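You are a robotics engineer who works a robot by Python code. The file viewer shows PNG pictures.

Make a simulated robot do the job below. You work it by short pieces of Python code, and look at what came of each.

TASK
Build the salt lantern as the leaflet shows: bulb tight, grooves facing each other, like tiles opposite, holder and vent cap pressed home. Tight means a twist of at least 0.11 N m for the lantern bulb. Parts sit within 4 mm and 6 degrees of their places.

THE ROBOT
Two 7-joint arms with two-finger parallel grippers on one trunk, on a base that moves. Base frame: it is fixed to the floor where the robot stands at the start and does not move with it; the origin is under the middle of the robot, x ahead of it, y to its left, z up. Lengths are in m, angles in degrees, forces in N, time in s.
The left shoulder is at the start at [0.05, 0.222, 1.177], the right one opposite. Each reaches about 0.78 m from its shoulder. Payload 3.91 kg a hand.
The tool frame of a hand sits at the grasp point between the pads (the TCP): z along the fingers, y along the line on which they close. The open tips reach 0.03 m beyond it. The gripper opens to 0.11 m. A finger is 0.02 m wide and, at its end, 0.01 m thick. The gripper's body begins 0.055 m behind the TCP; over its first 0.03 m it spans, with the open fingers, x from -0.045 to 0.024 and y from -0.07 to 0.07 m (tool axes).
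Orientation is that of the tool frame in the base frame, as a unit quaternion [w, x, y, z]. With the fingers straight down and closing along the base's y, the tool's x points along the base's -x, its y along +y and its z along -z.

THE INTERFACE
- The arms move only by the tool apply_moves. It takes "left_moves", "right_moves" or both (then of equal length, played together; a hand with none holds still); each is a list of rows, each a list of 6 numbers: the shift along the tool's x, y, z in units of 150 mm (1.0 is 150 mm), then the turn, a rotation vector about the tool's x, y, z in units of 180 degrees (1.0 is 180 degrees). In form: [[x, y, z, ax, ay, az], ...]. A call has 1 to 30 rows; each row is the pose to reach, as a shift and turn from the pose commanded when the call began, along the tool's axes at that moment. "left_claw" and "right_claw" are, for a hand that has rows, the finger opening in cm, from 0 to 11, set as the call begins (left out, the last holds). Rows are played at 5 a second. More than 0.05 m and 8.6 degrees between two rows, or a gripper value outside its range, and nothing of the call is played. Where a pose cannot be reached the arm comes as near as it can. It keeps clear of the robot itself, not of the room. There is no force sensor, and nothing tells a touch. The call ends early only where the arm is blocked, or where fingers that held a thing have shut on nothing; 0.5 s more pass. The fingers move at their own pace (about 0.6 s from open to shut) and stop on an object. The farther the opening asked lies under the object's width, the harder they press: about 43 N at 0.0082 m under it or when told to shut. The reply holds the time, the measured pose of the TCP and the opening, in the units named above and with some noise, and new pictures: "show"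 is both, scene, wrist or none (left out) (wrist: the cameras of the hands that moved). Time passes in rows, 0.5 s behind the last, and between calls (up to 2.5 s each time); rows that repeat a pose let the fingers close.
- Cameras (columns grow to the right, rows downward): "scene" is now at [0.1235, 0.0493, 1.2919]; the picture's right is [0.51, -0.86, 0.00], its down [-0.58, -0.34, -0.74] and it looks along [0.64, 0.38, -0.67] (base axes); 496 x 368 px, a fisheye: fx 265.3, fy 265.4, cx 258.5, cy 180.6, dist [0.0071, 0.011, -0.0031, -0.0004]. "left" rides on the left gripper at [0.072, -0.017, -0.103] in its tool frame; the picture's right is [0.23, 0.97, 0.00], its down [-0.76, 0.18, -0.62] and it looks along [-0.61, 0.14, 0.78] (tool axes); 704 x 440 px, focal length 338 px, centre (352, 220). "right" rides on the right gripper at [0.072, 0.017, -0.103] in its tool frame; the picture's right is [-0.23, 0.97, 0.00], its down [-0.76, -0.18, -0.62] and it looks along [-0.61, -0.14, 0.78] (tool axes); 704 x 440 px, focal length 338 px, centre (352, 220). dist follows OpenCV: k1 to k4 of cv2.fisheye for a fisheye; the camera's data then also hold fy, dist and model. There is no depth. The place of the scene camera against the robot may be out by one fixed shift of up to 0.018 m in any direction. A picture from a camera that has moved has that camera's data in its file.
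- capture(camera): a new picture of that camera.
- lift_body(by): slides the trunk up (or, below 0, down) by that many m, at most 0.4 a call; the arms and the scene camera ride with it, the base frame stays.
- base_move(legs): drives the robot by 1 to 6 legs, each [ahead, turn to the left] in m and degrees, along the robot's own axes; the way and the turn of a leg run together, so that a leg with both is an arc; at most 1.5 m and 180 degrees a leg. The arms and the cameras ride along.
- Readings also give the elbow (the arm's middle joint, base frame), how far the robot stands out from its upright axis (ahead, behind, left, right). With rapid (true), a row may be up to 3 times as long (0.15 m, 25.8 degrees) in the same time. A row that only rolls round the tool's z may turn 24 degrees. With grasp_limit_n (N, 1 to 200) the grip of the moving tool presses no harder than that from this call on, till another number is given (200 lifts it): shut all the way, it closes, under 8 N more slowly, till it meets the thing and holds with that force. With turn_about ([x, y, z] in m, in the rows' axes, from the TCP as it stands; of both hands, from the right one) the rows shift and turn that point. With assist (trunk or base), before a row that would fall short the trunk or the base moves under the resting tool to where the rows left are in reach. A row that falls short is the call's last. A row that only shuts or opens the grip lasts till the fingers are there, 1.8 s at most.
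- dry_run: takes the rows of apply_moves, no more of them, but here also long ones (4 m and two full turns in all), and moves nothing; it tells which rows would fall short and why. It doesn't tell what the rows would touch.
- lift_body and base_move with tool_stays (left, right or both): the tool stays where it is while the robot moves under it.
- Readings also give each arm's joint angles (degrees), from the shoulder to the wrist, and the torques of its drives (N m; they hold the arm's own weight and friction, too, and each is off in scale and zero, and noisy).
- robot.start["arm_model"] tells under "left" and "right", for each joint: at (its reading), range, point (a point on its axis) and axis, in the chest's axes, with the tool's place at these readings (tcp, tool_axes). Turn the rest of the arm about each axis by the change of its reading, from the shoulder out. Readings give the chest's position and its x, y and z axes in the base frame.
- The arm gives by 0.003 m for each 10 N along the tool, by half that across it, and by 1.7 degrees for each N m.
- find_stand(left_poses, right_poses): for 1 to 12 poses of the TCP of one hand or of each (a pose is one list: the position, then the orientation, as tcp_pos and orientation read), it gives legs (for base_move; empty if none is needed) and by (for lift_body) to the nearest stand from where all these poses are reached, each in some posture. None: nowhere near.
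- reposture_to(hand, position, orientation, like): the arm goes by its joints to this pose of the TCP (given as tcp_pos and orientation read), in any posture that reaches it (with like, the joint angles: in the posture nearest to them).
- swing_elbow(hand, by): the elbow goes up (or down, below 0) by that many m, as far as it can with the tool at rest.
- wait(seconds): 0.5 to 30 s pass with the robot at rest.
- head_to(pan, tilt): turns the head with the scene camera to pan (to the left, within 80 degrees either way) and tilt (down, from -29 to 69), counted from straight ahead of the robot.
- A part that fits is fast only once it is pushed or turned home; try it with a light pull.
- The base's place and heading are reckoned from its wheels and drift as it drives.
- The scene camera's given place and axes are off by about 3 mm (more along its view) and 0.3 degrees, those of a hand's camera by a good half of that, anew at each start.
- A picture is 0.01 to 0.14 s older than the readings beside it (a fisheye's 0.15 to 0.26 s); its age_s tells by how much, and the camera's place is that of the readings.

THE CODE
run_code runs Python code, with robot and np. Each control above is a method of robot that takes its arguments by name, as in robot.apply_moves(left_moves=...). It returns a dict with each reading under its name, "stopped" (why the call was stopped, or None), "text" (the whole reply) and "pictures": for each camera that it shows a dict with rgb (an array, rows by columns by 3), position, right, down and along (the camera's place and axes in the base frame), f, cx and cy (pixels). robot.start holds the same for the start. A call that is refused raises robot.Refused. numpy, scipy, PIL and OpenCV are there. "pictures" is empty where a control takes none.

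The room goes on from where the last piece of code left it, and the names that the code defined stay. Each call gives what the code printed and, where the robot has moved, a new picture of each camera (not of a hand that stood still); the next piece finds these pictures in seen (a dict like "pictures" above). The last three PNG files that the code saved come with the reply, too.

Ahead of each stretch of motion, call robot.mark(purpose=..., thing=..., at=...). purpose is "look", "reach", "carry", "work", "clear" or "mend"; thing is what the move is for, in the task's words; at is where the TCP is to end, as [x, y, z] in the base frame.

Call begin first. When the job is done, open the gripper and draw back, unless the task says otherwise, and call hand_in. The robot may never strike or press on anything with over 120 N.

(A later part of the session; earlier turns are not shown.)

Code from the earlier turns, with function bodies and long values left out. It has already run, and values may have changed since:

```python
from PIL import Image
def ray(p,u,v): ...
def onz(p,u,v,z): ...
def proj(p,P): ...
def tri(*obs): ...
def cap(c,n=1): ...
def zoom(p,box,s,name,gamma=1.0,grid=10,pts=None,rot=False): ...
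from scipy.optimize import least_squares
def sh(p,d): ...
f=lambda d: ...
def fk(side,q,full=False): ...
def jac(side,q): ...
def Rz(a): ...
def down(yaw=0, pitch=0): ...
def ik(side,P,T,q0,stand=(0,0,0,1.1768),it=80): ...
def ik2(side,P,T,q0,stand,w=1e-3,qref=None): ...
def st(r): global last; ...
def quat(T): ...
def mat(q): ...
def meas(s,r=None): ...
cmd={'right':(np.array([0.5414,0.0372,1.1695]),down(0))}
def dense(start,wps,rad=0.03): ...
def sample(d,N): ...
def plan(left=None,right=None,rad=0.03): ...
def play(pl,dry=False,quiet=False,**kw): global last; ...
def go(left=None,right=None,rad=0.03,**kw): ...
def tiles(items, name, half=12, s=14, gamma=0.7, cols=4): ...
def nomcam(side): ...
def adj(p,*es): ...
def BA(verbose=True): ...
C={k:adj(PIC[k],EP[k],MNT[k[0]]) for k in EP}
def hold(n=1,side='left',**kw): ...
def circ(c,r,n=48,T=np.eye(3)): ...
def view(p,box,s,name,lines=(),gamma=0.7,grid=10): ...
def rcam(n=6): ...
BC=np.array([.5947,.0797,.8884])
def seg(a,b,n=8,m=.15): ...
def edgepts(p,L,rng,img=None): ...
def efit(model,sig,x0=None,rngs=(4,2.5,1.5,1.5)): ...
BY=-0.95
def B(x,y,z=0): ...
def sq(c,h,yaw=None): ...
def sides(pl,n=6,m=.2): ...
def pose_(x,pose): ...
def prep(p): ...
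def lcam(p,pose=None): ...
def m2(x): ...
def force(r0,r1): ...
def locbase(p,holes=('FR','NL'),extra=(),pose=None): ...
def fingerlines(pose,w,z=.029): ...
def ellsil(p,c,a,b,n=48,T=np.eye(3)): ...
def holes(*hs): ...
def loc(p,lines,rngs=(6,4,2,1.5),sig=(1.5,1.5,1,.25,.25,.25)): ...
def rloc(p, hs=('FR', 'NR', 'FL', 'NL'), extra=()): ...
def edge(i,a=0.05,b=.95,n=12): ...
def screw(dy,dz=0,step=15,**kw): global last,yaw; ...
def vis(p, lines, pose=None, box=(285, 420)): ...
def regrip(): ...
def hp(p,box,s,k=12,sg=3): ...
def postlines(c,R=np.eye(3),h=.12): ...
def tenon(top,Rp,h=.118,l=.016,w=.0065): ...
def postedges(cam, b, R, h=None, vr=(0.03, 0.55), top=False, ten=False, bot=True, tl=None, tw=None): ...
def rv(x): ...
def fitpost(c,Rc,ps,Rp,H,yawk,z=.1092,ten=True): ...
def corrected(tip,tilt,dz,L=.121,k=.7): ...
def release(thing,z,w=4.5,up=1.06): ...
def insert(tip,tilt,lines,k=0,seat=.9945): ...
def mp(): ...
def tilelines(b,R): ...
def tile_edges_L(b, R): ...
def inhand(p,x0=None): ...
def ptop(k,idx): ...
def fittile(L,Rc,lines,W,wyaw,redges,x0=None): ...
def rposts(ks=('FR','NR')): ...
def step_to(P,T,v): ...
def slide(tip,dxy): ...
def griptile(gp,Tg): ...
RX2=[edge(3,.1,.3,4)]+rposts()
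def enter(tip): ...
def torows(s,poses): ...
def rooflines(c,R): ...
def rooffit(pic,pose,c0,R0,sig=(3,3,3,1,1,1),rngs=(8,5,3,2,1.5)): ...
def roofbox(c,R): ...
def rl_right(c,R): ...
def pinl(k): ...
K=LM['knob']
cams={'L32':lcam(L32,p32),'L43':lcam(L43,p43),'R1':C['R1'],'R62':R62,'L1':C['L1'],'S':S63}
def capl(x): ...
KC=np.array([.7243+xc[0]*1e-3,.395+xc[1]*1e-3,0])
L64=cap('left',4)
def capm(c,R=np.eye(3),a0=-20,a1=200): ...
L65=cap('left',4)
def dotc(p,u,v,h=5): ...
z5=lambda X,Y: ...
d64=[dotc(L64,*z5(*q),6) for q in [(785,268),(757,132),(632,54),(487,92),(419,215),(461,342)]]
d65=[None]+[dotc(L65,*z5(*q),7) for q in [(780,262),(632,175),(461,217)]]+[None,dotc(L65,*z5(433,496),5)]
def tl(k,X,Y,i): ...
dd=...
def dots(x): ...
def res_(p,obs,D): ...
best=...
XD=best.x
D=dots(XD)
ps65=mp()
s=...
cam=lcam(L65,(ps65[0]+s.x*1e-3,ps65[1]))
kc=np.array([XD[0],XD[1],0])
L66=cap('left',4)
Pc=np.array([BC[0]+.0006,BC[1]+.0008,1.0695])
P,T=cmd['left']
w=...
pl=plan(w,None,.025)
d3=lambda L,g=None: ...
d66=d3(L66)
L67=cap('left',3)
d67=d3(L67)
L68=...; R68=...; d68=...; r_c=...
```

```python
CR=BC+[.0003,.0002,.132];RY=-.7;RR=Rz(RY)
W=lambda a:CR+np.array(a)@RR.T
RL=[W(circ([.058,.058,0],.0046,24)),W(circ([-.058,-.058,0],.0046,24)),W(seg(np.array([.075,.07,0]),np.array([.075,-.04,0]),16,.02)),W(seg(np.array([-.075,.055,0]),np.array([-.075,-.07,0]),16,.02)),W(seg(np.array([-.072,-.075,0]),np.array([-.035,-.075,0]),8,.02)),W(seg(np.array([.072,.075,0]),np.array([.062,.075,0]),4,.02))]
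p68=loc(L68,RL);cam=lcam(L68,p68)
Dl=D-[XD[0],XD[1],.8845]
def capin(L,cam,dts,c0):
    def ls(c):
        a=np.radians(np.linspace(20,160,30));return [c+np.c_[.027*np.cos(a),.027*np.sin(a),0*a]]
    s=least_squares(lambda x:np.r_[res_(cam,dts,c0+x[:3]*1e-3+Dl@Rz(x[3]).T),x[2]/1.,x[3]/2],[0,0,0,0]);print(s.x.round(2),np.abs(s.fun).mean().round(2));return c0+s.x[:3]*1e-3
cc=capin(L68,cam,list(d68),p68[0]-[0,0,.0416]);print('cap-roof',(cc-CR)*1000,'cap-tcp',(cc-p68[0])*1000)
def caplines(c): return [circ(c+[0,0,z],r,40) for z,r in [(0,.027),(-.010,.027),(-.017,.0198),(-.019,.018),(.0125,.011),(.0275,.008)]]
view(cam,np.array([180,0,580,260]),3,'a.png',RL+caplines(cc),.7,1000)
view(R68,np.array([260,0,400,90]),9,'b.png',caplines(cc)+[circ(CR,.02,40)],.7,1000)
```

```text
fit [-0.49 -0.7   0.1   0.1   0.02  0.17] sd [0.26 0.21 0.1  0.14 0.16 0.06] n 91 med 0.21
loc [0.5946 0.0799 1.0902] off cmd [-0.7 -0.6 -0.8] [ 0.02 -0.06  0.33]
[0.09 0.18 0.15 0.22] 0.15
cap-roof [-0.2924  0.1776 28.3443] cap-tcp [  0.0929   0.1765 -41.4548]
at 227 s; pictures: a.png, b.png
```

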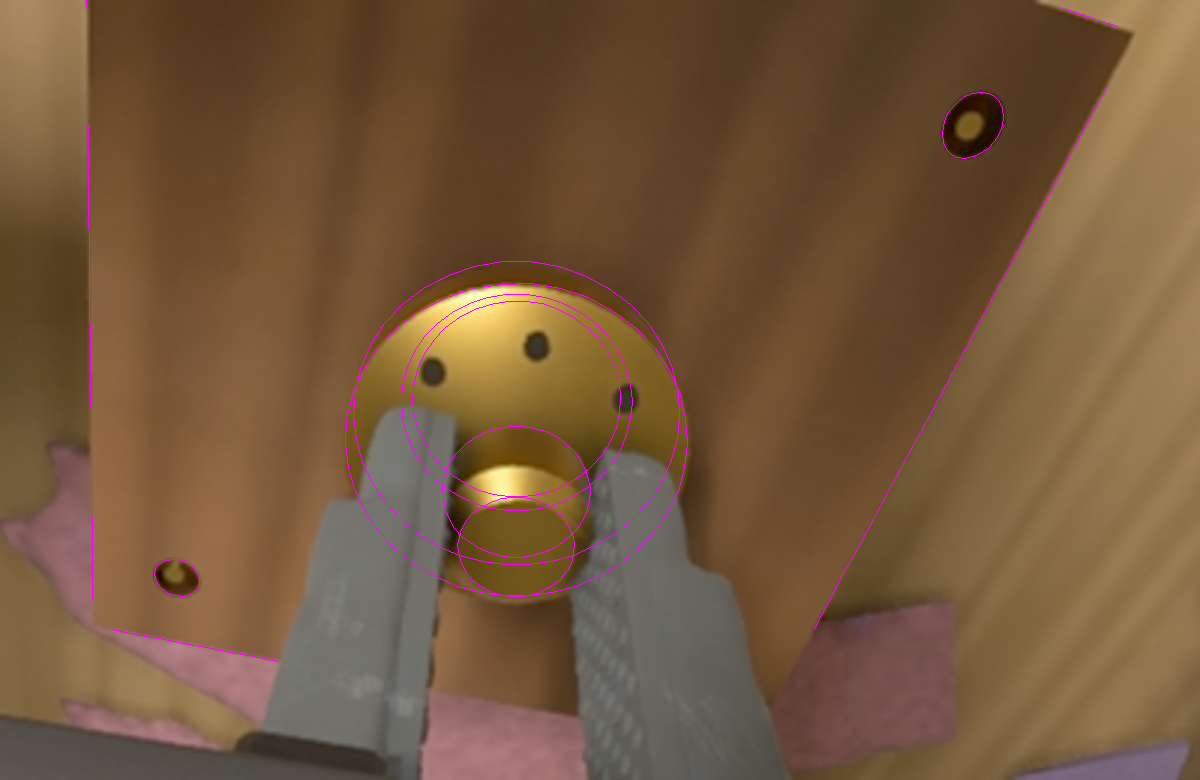

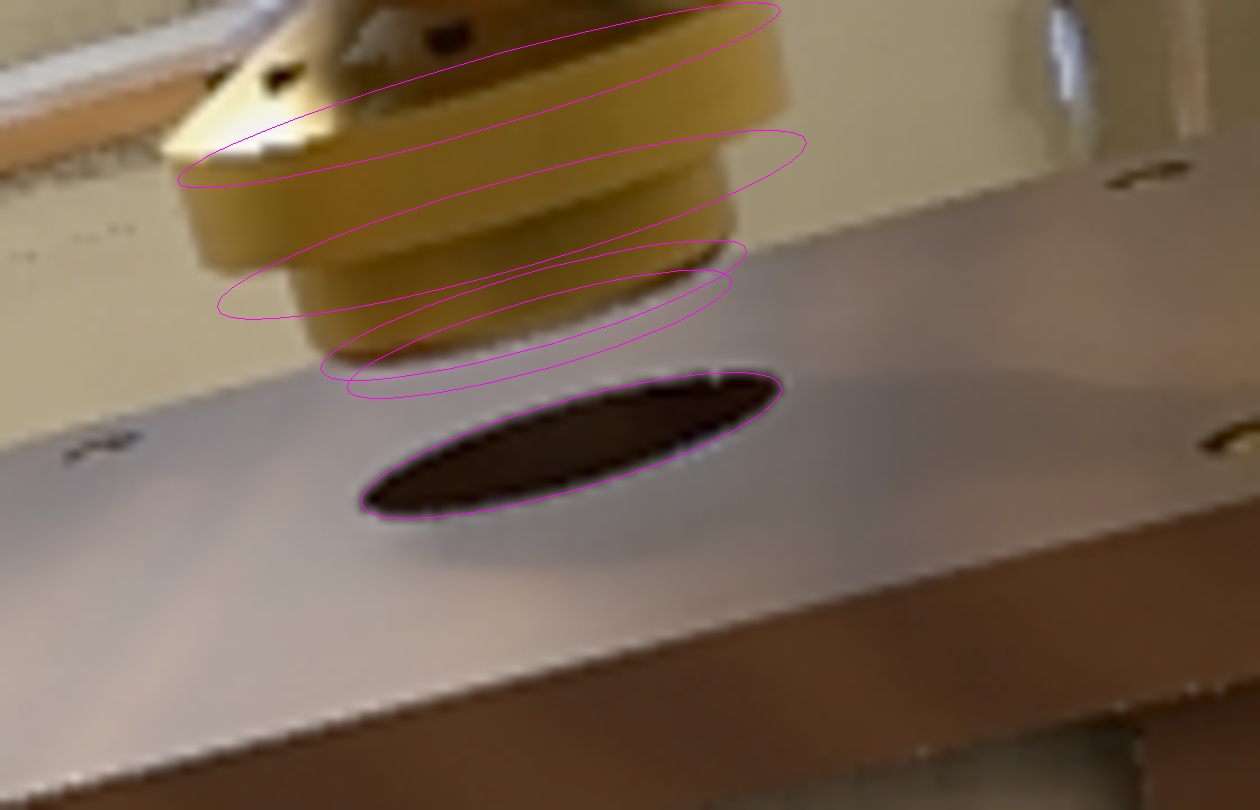

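```python
dR=[(260+447/9-.5,39/9-.5),(260+282/9-.5,77/9-.5)]
def arc(c,R,z,r,a0,a1,n=24):
    a=np.radians(np.linspace(a0,a1,n));return c+np.c_[r*np.cos(a),r*np.sin(a),z+0*a]@R.T
def mod(x):
    c=cc+x[:3]*1e-3;R=rv([x[3],x[4],0]);r=.027+x[5]*1e-3;h=-.0085+x[6]*1e-3
    return [(cam,arc(c,R,0,r,60,150)),(cam,arc(c,R,0,r,255,290,8)),(cam,arc(c,R,0,r,170,195,6)),(R68,arc(c,R,0,r,200,235,8)),(R68,arc(c,R,0,r,250,320,14)),(R68,arc(c,R,h,r,205,335,24)),
      (R68,seg(c+R@[r,.0033,0],c+R@[r,.0033,h],5,.2)),(R68,seg(c+R@[-r*.98,-.0055,0],c+R@[-r*.98,-.0055,h],5,.2))]
x=efit(mod,[2,2,3,.5,.5,.3,1.5],x0=[0,1,2,0,0,0,0],rngs=(2.5,2,1.5,1.5))
c=cc+x[:3]*1e-3;print((c-CR)*1000,(c-p68[0])*1000)
s=least_squares(lambda y:np.r_[res_(cam,list(d68),cc+y[:3]*1e-3+Dl@Rz(y[3]).T),res_(R68,dR,cc+y[:3]*1e-3+Dl@Rz(y[3]).T)],[0,0,0,0]);print(s.x,s.fun.round(2),(cc-CR)*1000+s.x[:3])
view(R68,np.array([260,0,400,90]),9,'b.png',[l for p,l in mod(x) if p is R68],.7,1000)
view(cam,np.array([280,80,420,220]),7,'a.png',[l for p,l in mod(x) if p is cam],.7,1000)
```

```text
fit [-0.18  0.42  2.28 -0.55 -0.32 -0.1  -0.59] sd [0.09 0.1  0.19 0.44 0.21 0.08 0.11] n 88 med 0.11
[-0.4696  0.5982 30.6232] [ -0.0843   0.5971 -39.1759]
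[-0.2343  0.1956  0.5388 -0.2776] [ 0.29 -0.26  0.15 -0.07 -0.15  0.38 -0.2   0.2  -0.24 -0.  ] [-0.5267  0.3732 28.8831]
at 227 s; pictures: b.png, a.png
```

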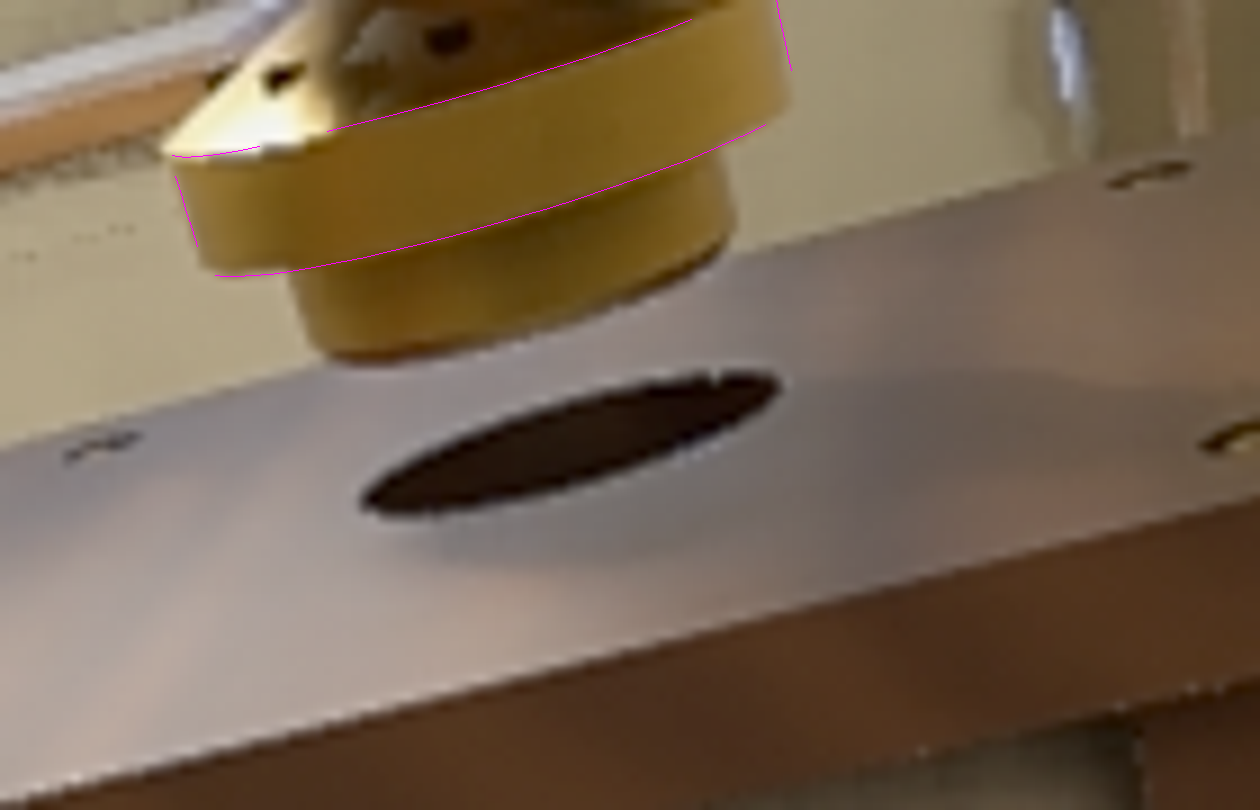

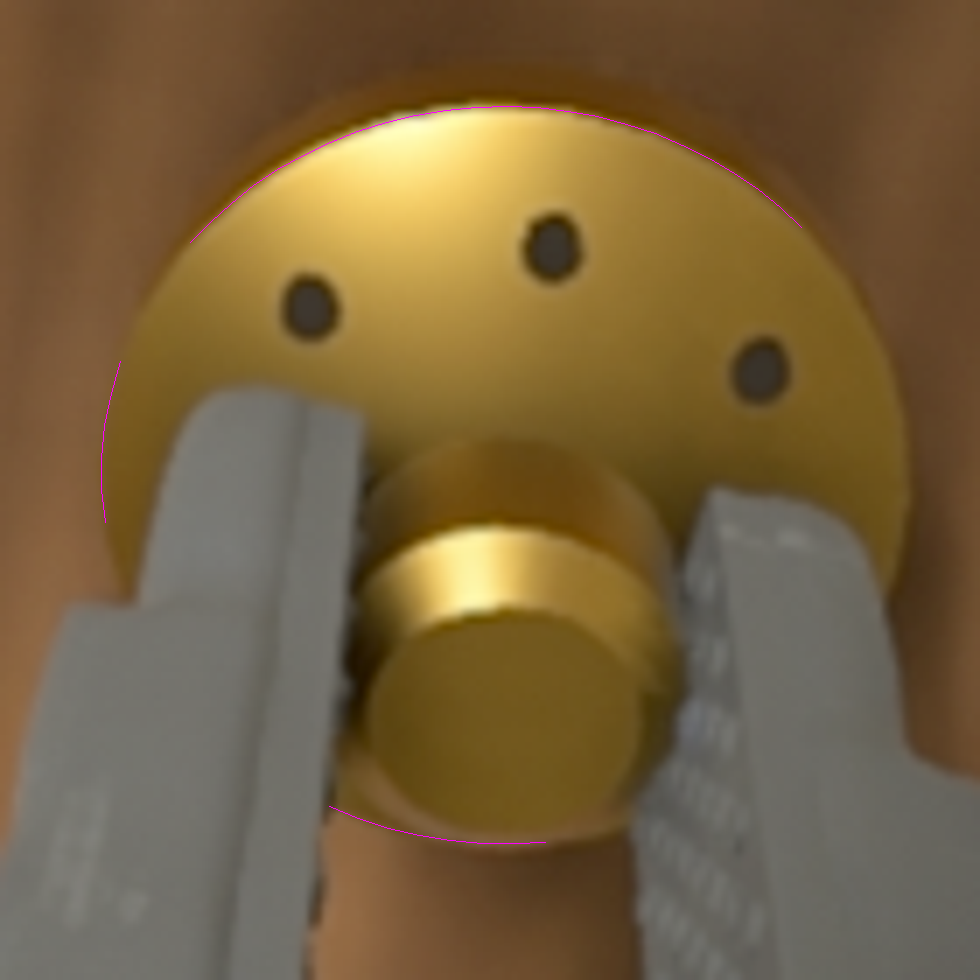

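```python
P,T=cmd['left'];Pc=np.array([P[0]+.0004,P[1]-.0004,1.0695])
robot.mark(purpose='carry',thing='vent cap',at=list(map(float,Pc)))
step_to(Pc+[0,0,.005],T,.005)
def capcheck(name='b.png'):
    global cam,R68,cc
    L=cap('left',4);print('dots moved',(d3(L)-d68).round(2).ravel())
    Rr=rloc(rcam(),hs=(),extra=RX2)
    xr=efit(lambda x:[(Rr,l) for l in rl_right(*pose_(x,(CR,RR)))[:5]],(1,1,1.5,.3,.3,.3))
    p=loc(L,RL[:5]);cam=lcam(L,p);R68=Rr;cc=p[0]+[-.0001,.0006,-.0392]
    x=efit(mod,[1,1,2,.5,.5,.05,.05],rngs=(2.5,2,1.5,1.5))
    print('rim top - roof',((cc-CR)*1000+x[:3]).round(2),'(9.0 is home)  w',last['left_grip_width'])
    view(Rr,np.array([260,0,400,90]),9,name,[],.7,1000)
_m=mod
def mod(x):
    y=np.array(x,float);y[5]-=.1;y[6]-=.55;return _m(y)
capcheck()
```

```text
pos [0.5962 0.0799 1.0745] err [ 0.5 -0.2  0. ] F [-1.1 -0.1  0.5] tq [12.91, 0.24, 5.84, -1.55, -0.1, -0.06, 0.04]
dots moved [-0.01  0.01 -0.01 -0.01 -0.02  0.03]
fit [-0.47 -0.73  0.87  0.03  0.    0.01] sd [0.44 0.41 0.57 0.1  0.08 0.09] n 49 med 0.25
fit [-0.1   0.07  0.04  0.08 -0.05  0.01] sd [0.26 0.36 0.24 0.16 0.09 0.25] n 69 med 0.18
fit [-0.69  0.06  0.2   0.02 -0.13  0.17] sd [0.21 0.16 0.09 0.12 0.15 0.06] n 87 med 0.21
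loc [0.5952 0.08   1.0734] off cmd [-0.5 -0.1 -1.1] [-0.07 -0.21  0.33]
fit [ 0.15 -0.09 -0.18 -0.25 -0.43  0.01 -0.01] sd [0.07 0.09 0.14 0.37 0.23 0.04 0.05] n 91 med 0.2
rim top - roof [ 0.26  0.57 13.62] (9.0 is home)  w 0.0202
at 229 s; pictures: scene, left, b.png
```

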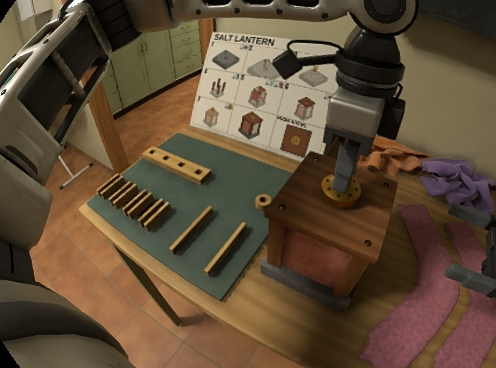

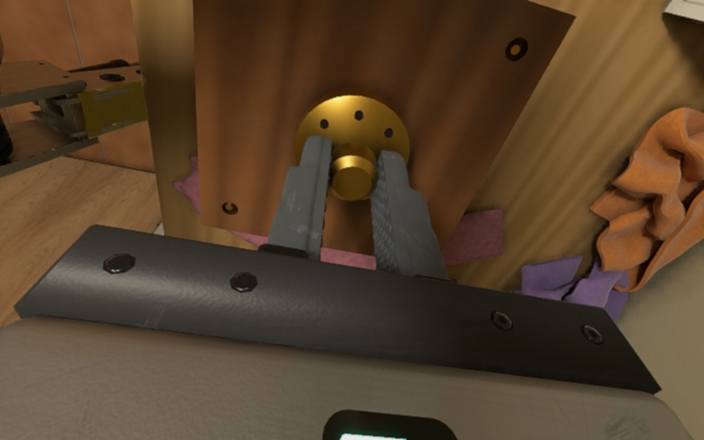

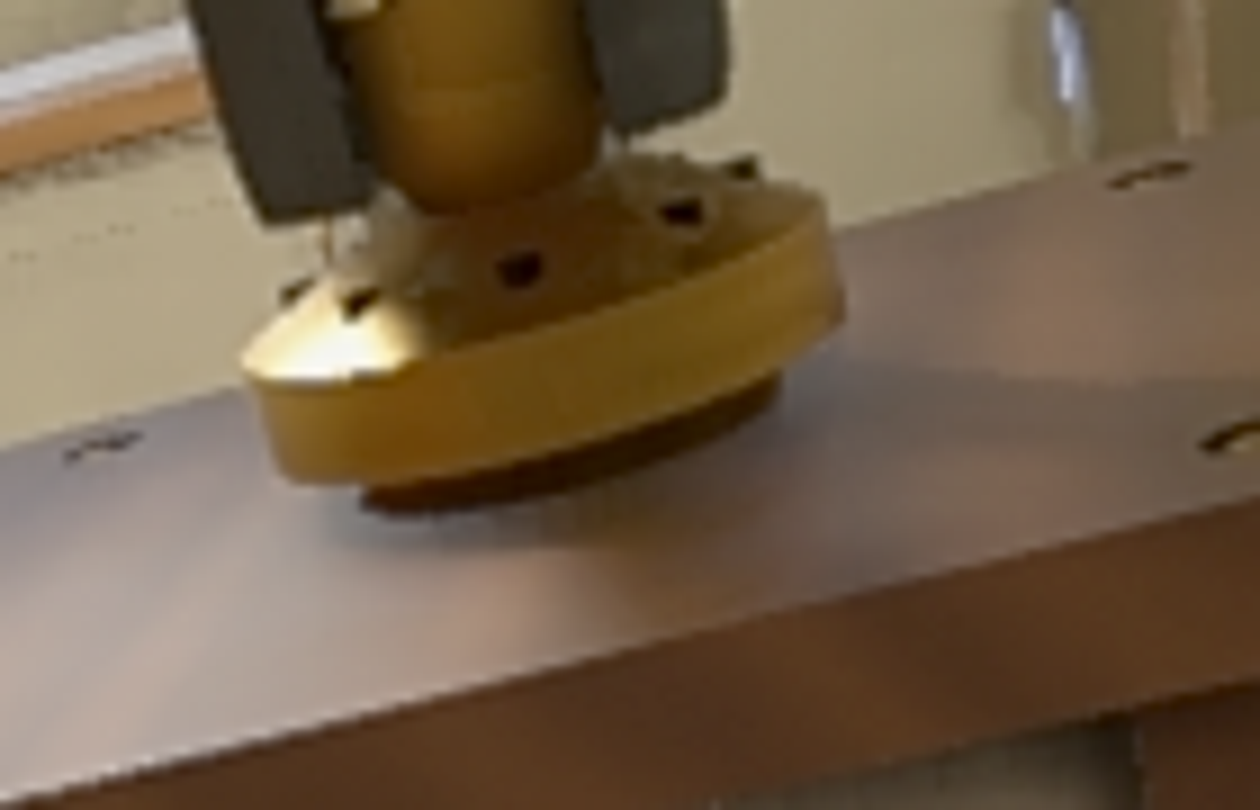

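```python
robot.mark(purpose='work',thing='vent cap',at=list(map(float,Pc)))
r_c=last
step_to(np.array([Pc[0]-.0002,Pc[1]-.0002,1.0555]),T,.003)
capcheck()
```

```text
pos [0.5954 0.0791 1.0678] err [-0.1 -0.8 12.3] F [  1.1  -2.4 -29.7] tq [2.5, -1.61, -2.06, 0.55, 0.03, 0.27, 0.08]
dots moved [ 0.04  0.64 -0.21  0.61 -0.48  0.88]
fit [-1.71 -0.36  0.76  0.03 -0.05  0.01] sd [0.48 0.41 0.57 0.1  0.09 0.09] n 49 med 0.33
fit [ 0.06  0.26 -0.34  0.08 -0.03 -0.01] sd [0.26 0.36 0.24 0.15 0.09 0.25] n 66 med 0.12
fit [-0.41  0.35  1.04  0.07 -0.31  0.22] sd [0.2  0.14 0.08 0.12 0.16 0.06] n 88 med 0.21
loc [0.5947 0.0795 1.0675] off cmd [-0.8 -0.4 12. ] [-0.33 -0.71  0.22]
fit [ 0.43 -0.24  0.65 -0.97 -0.04  0.02  0.  ] sd [0.07 0.11 0.18 0.47 0.23 0.05 0.05] n 93 med 0.2
rim top - roof [ 0.02 -0.09  8.59] (9.0 is home)  w 0.0207
at 230 s; pictures: scene, right, left, b.png
```

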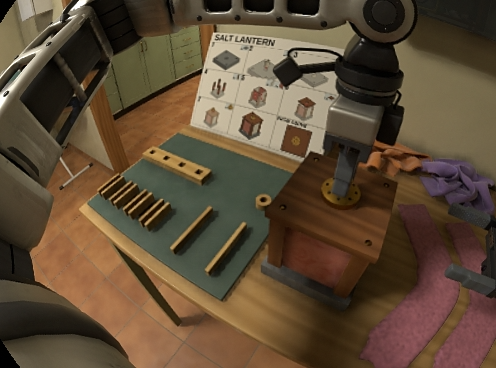

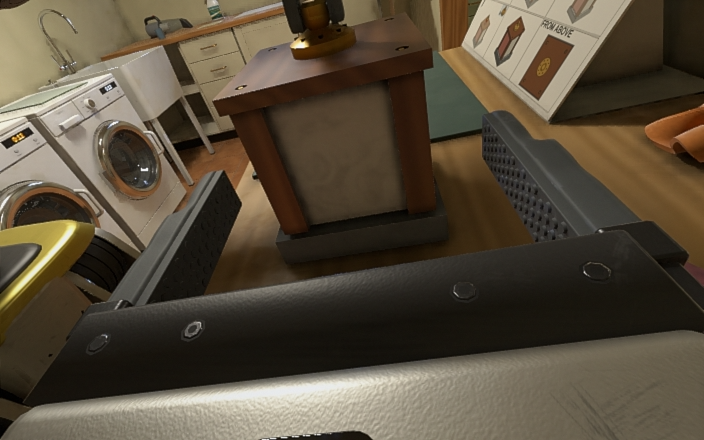

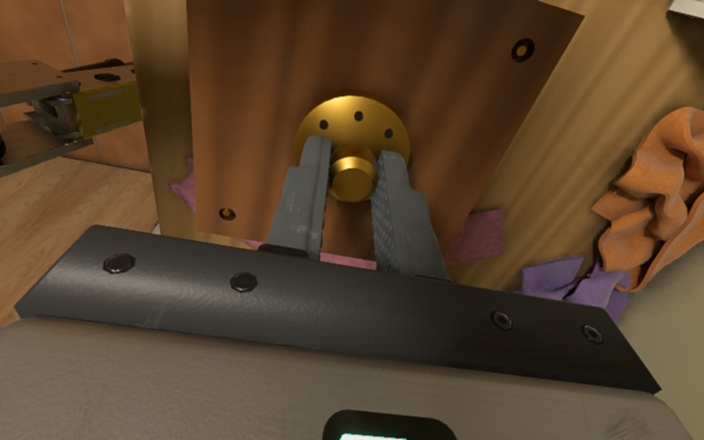

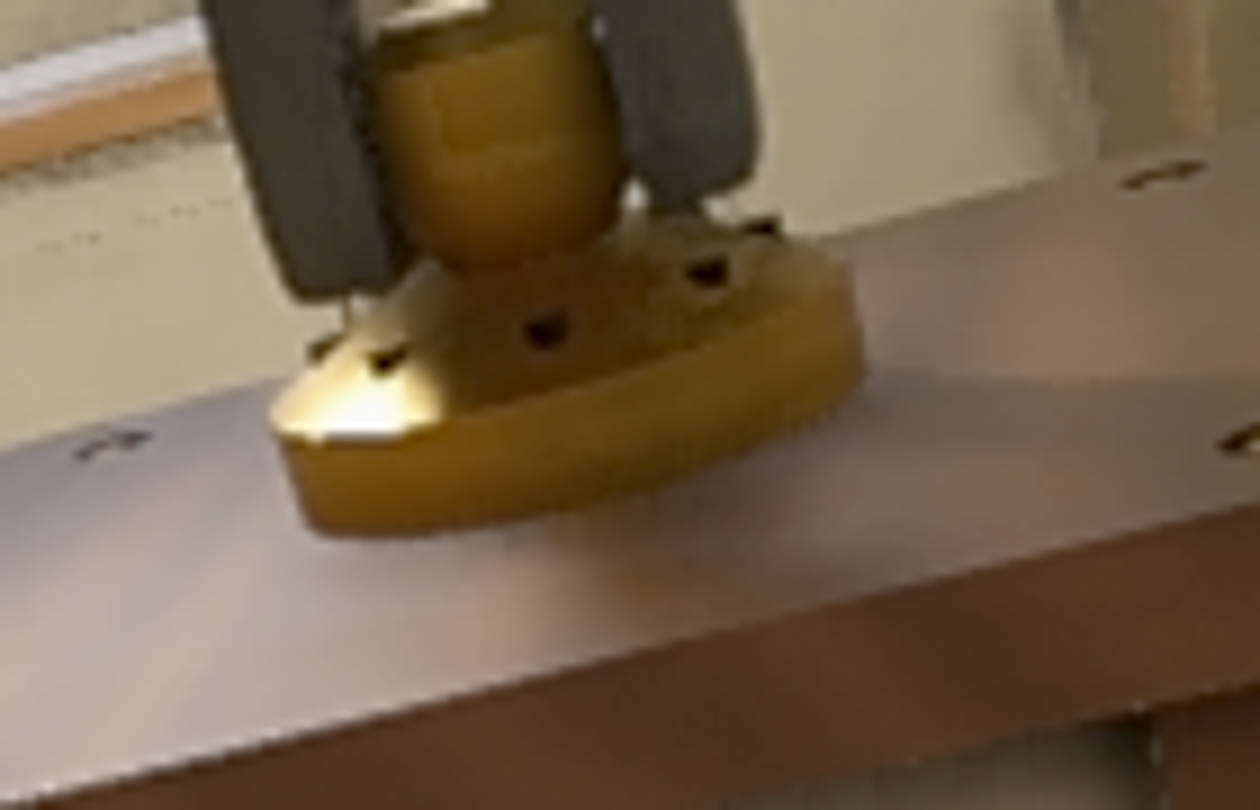

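```python
robot.mark(purpose='work',thing='vent cap',at=[float(Pc[0]),float(Pc[1]),1.073])
step_to(np.array([Pc[0]-.0002,Pc[1]-.0002,1.0732]),T,.005)
capcheck()
view(R68,np.array([200,0,460,270]),4,'a.png',[],.7,1000)
```

```text
pos [0.5969 0.0808 1.0736] err [1.4 0.9 0.4] F [0.4 0.8 3.4] tq [14.05, 0.85, 6.75, -2.02, -0.06, -0.03, 0.0]
dots moved [ 0.37  1.22 -0.05  1.27 -0.42  1.5 ]
fit [-0.49 -0.52  1.22  0.03 -0.02  0.01] sd [0.45 0.42 0.6  0.1  0.08 0.09] n 50 med 0.29
fit [-0.12  0.69  3.45  1.74  0.12  0.16] sd [0.33 0.42 0.34 0.23 0.14 0.32] n 49 med 0.21
fit [ 0.28  1.92 -1.76 -0.09 -0.28 -0.1 ] sd [0.38 0.21 0.13 0.16 0.29 0.1 ] n 61 med 0.37
loc [0.5969 0.0827 1.0705] off cmd [ 1.4  2.8 -2.7] [-0.17  0.12 -0.1 ]
fit [-0.07 -0.05  1.54 -0.51 -0.92  0.03 -0.  ] sd [0.09 0.09 0.17 0.41 0.28 0.05 0.05] n 84 med 0.2
rim top - roof [ 1.71  3.36 12.48] (9.0 is home)  w 0.0208
at 232 s; pictures: scene, right, left, b.png, a.png
```

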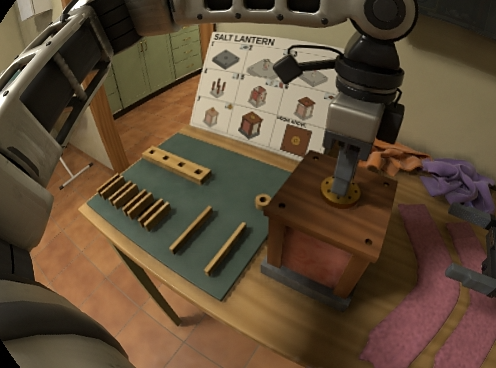

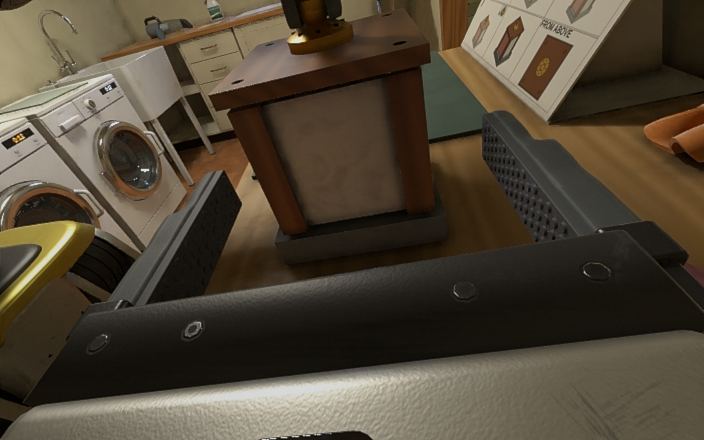

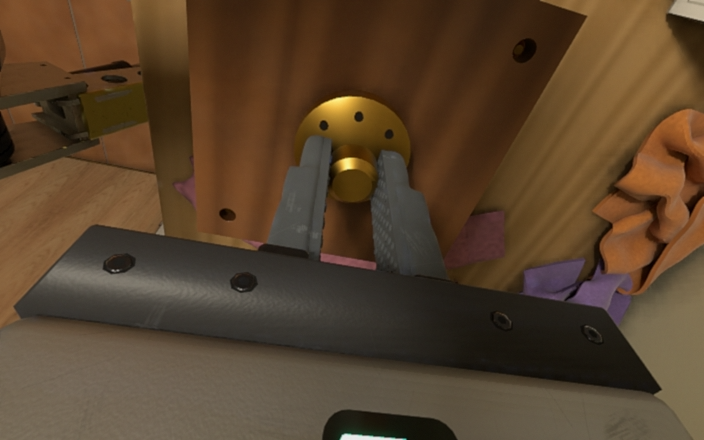

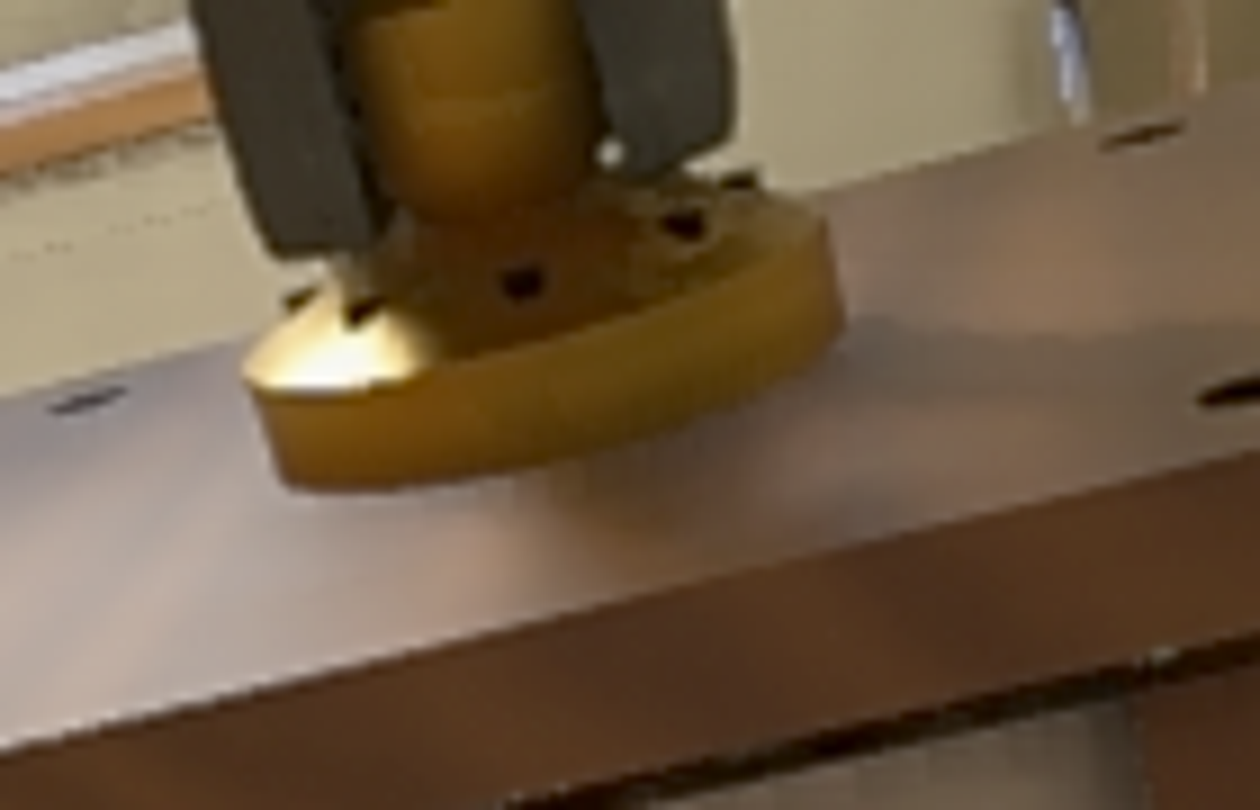

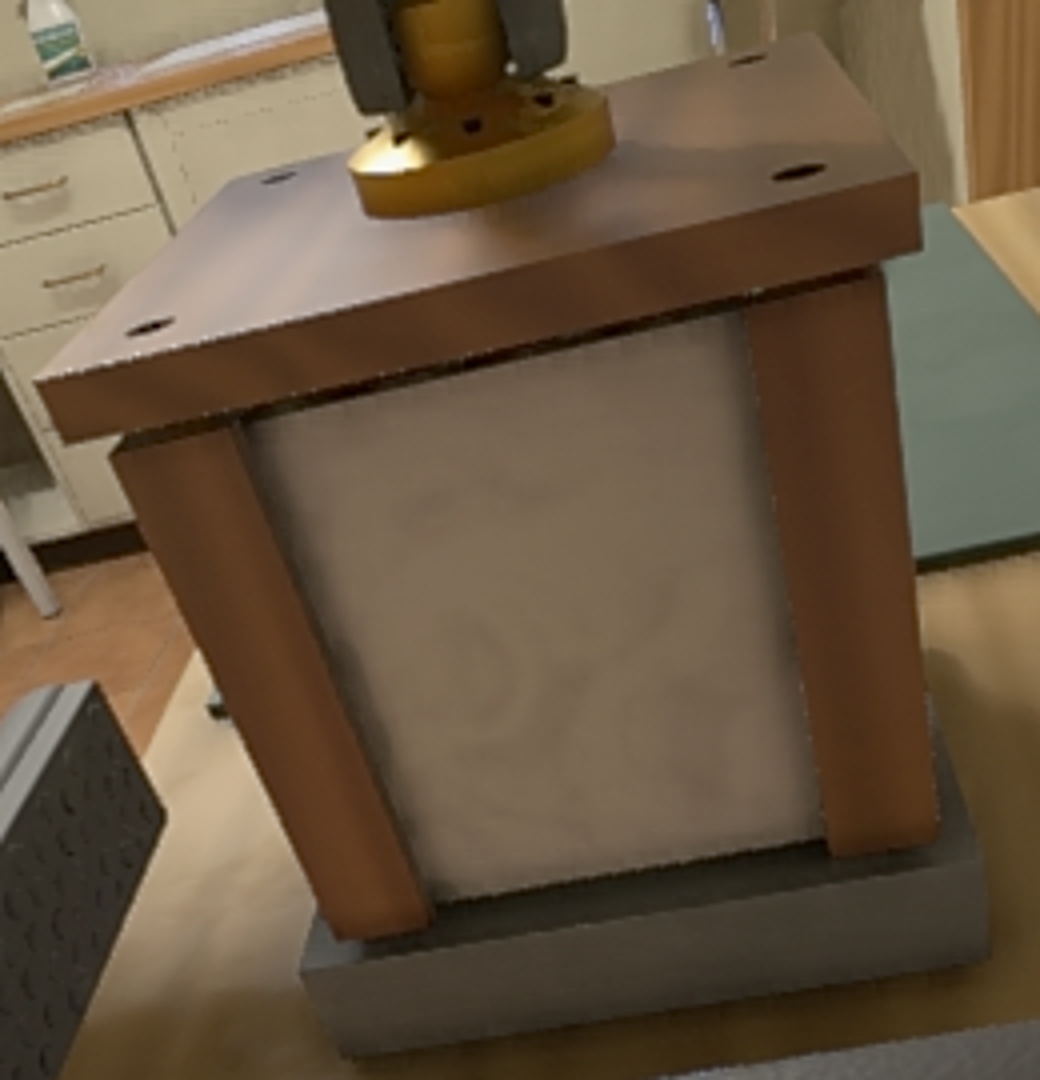

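```python
robot.mark(purpose='work',thing='vent cap',at=[float(Pc[0]),float(Pc[1]),1.068])
step_to(np.array([Pc[0]-.0003,Pc[1]-.0002,1.0655]),T,.003)
capcheck()
view(R68,np.array([200,0,460,270]),4,'a.png',[],.7,1000)
```

```text
pos [0.5962 0.0794 1.0678] err [ 0.8 -0.5  2.3] F [ 1.7 -0.5 -6.6] tq [10.45, 0.22, 4.4, -1.57, -0.22, 0.09, 0.05]
dots moved [ 0.3   1.19 -0.06  1.29 -0.45  1.52]
fit [-1.07 -0.5   1.03  0.03 -0.04 -0.02] sd [0.47 0.4  0.58 0.1  0.09 0.09] n 51 med 0.3
fit [ 0.16  0.53 -0.06  0.11 -0.07  0.01] sd [0.27 0.37 0.24 0.16 0.09 0.25] n 65 med 0.11
fit [-0.96 -0.13  0.25  0.07 -0.1   0.18] sd [0.18 0.14 0.08 0.12 0.14 0.06] n 86 med 0.21
loc [0.5949 0.0793 1.0667] off cmd [-0.5 -0.6  1.2] [-0.25 -0.26  0.18]
fit [ 0.21  0.1   1.9  -0.38  0.    0.    0.01] sd [0.07 0.09 0.15 0.38 0.23 0.04 0.05] n 93 med 0.21
rim top - roof [0.05 0.07 9.05] (9.0 is home)  w 0.0207
at 233 s; pictures: scene, right, left, b.png, a.png
```

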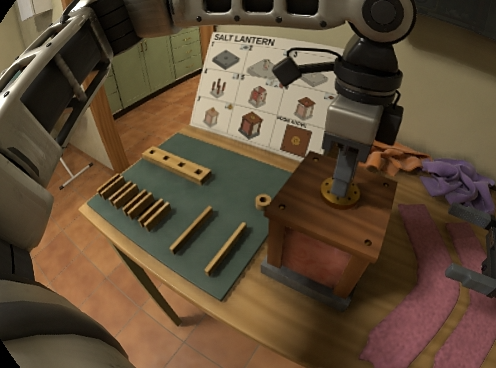

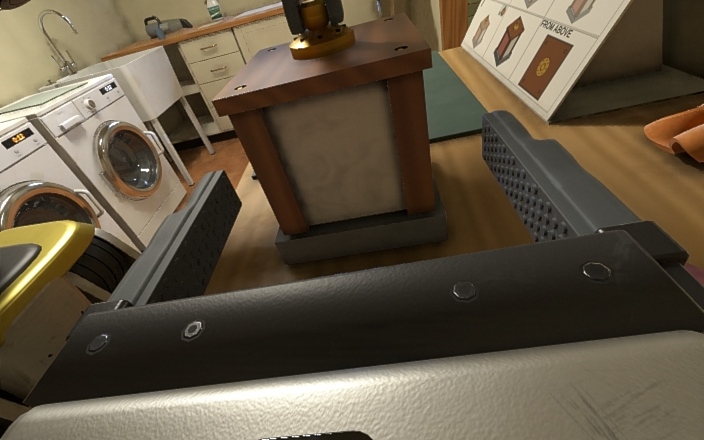

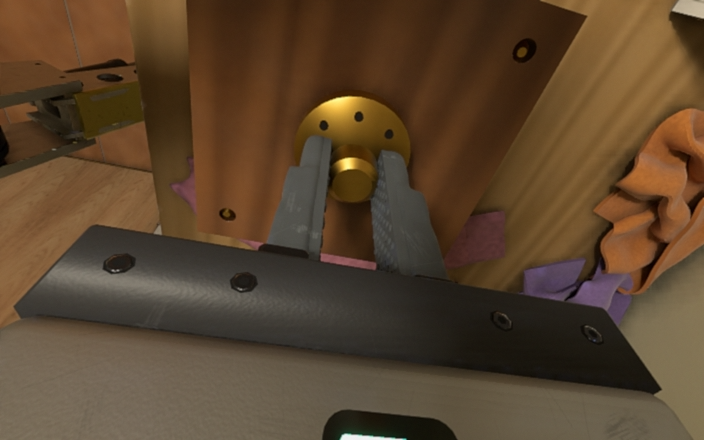

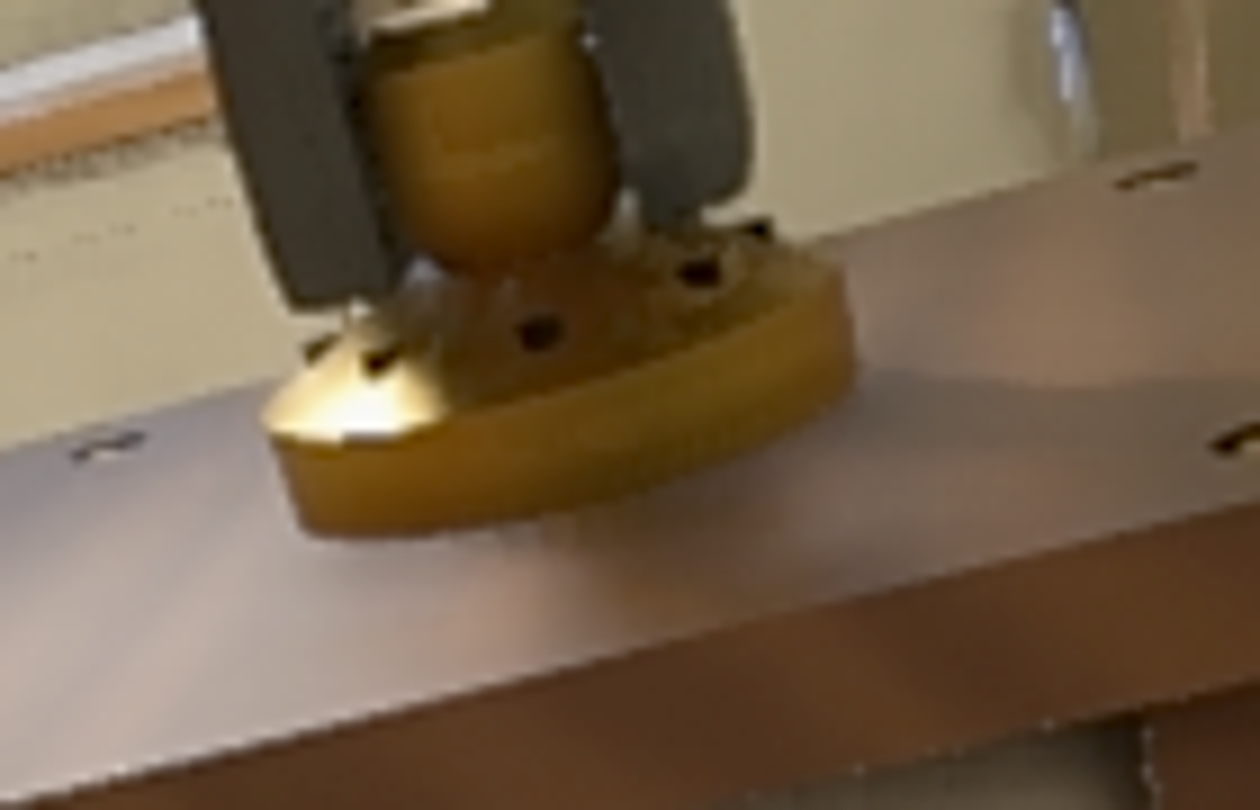

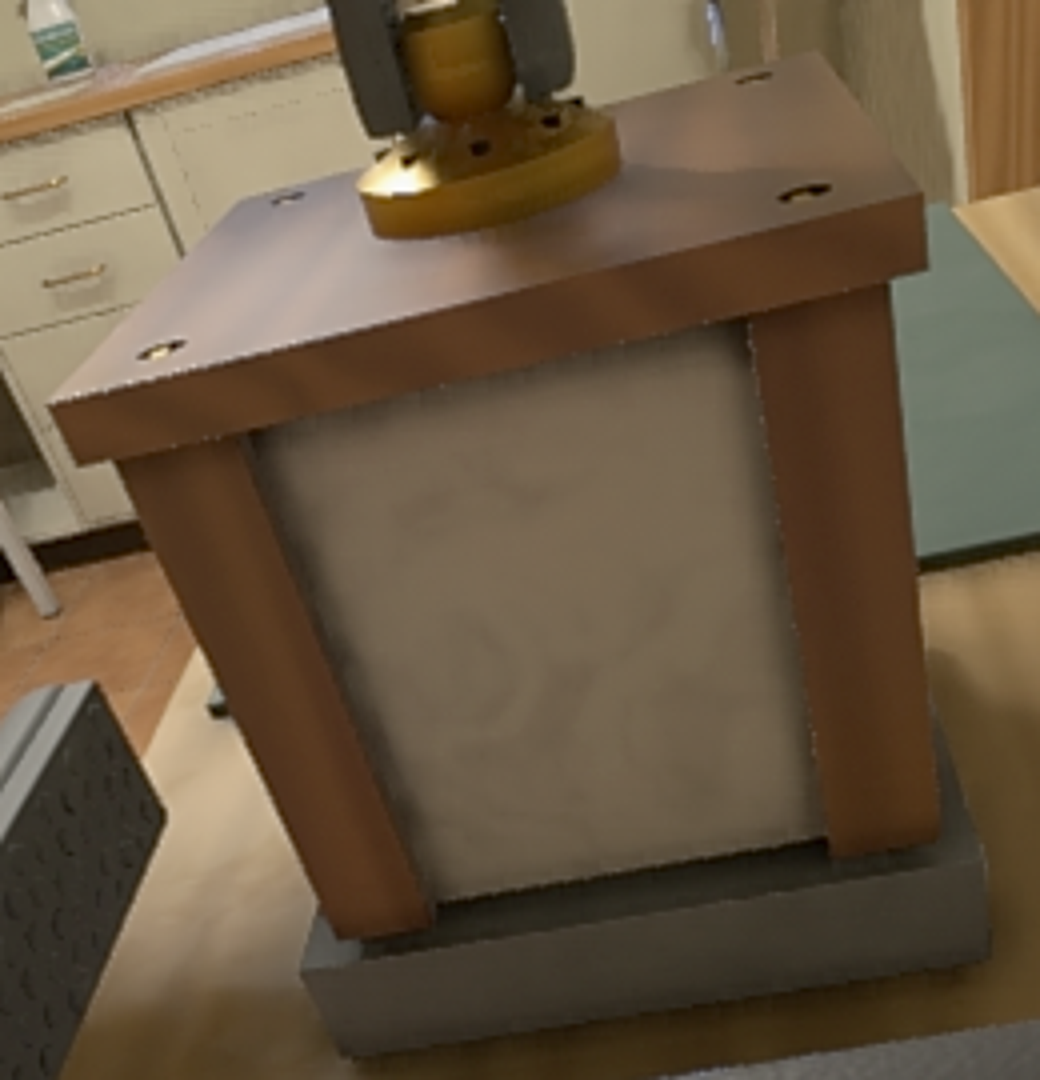

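```python
P,T=cmd['left'];Pe=np.array([.53,.2,1.19])
robot.mark(purpose='clear',thing='vent cap',at=list(map(float,Pe)))
hold(1,left_claw=8.0);assert last['left_grip_width']>.05
pl=plan([(np.array([P[0],P[1],1.15]),T,.025),(Pe,T,.035)],None,.03)
t=robot.dry_run(left_moves=torows('left',pl['left']))['text'];print(t)
if 'every row is in reach' in t:
    play(pl)
    Rf=rloc(rcam(),hs=(),extra=RX2)
    xr=efit(lambda x:[(Rf,l) for l in rl_right(*pose_(x,(BC+[0,0,.132],Rz(BY))))[:5]],(1,1,1.5,.3,.3,.3))
    Lf=cap('left',4);Sf=cap('scene',4)
    view(Rf,np.array([200,0,460,270]),4,'a.png',[arc(CR,np.eye(3),0,.027,195,345),arc(CR,np.eye(3),.009,.027,195,345)],.7,1000)
    Image.fromarray(Sf['rgb']).resize((1488,1104),Image.BICUBIC).save('b.png')
    Image.fromarray(C['S1']['rgb'].astype(np.uint8)).resize((1488,1104),Image.BICUBIC).save('c.png')
```

```text
left t 233.5 N 1 pos [0.5952 0.0798 1.0658] err mm [-0.2 -0.1  0.3] deg [0.16 0.   0.08] w 0.0804 
   q [109.7, 29.8, -96.7, 106.5, 107.3, -88.5, -14.5] tq [13.0, 0.78, 6.01, -1.55, 0.0, -0.03, 0.0] chest [0.2018, 0.0003, 1.1687]
every row is in reach
left t 235.8 N 9 pos [0.5304 0.1998 1.1888] err mm [ 0.4 -0.2 -1.2] deg [-0.08  0.08  0.08] w 0.0804 
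   q [124.4, 52.3, -86.9, 114.8, 123.1, -107.5, -21.6] tq [9.09, -2.14, 5.14, -2.68, -0.06, -0.11, 0.08] chest [0.2017, 0.0003, 1.1687]
fit [-0.72 -0.18  0.75  0.01 -0.02  0.  ] sd [0.45 0.38 0.54 0.09 0.08 0.09] n 48 med 0.16
fit [-0.38  1.05 -0.19  0.09 -0.04 -0.08] sd [0.28 0.39 0.25 0.16 0.09 0.27] n 67 med 0.11
at 236 s; pictures: scene, right, left, a.png, b.png, c.png
```

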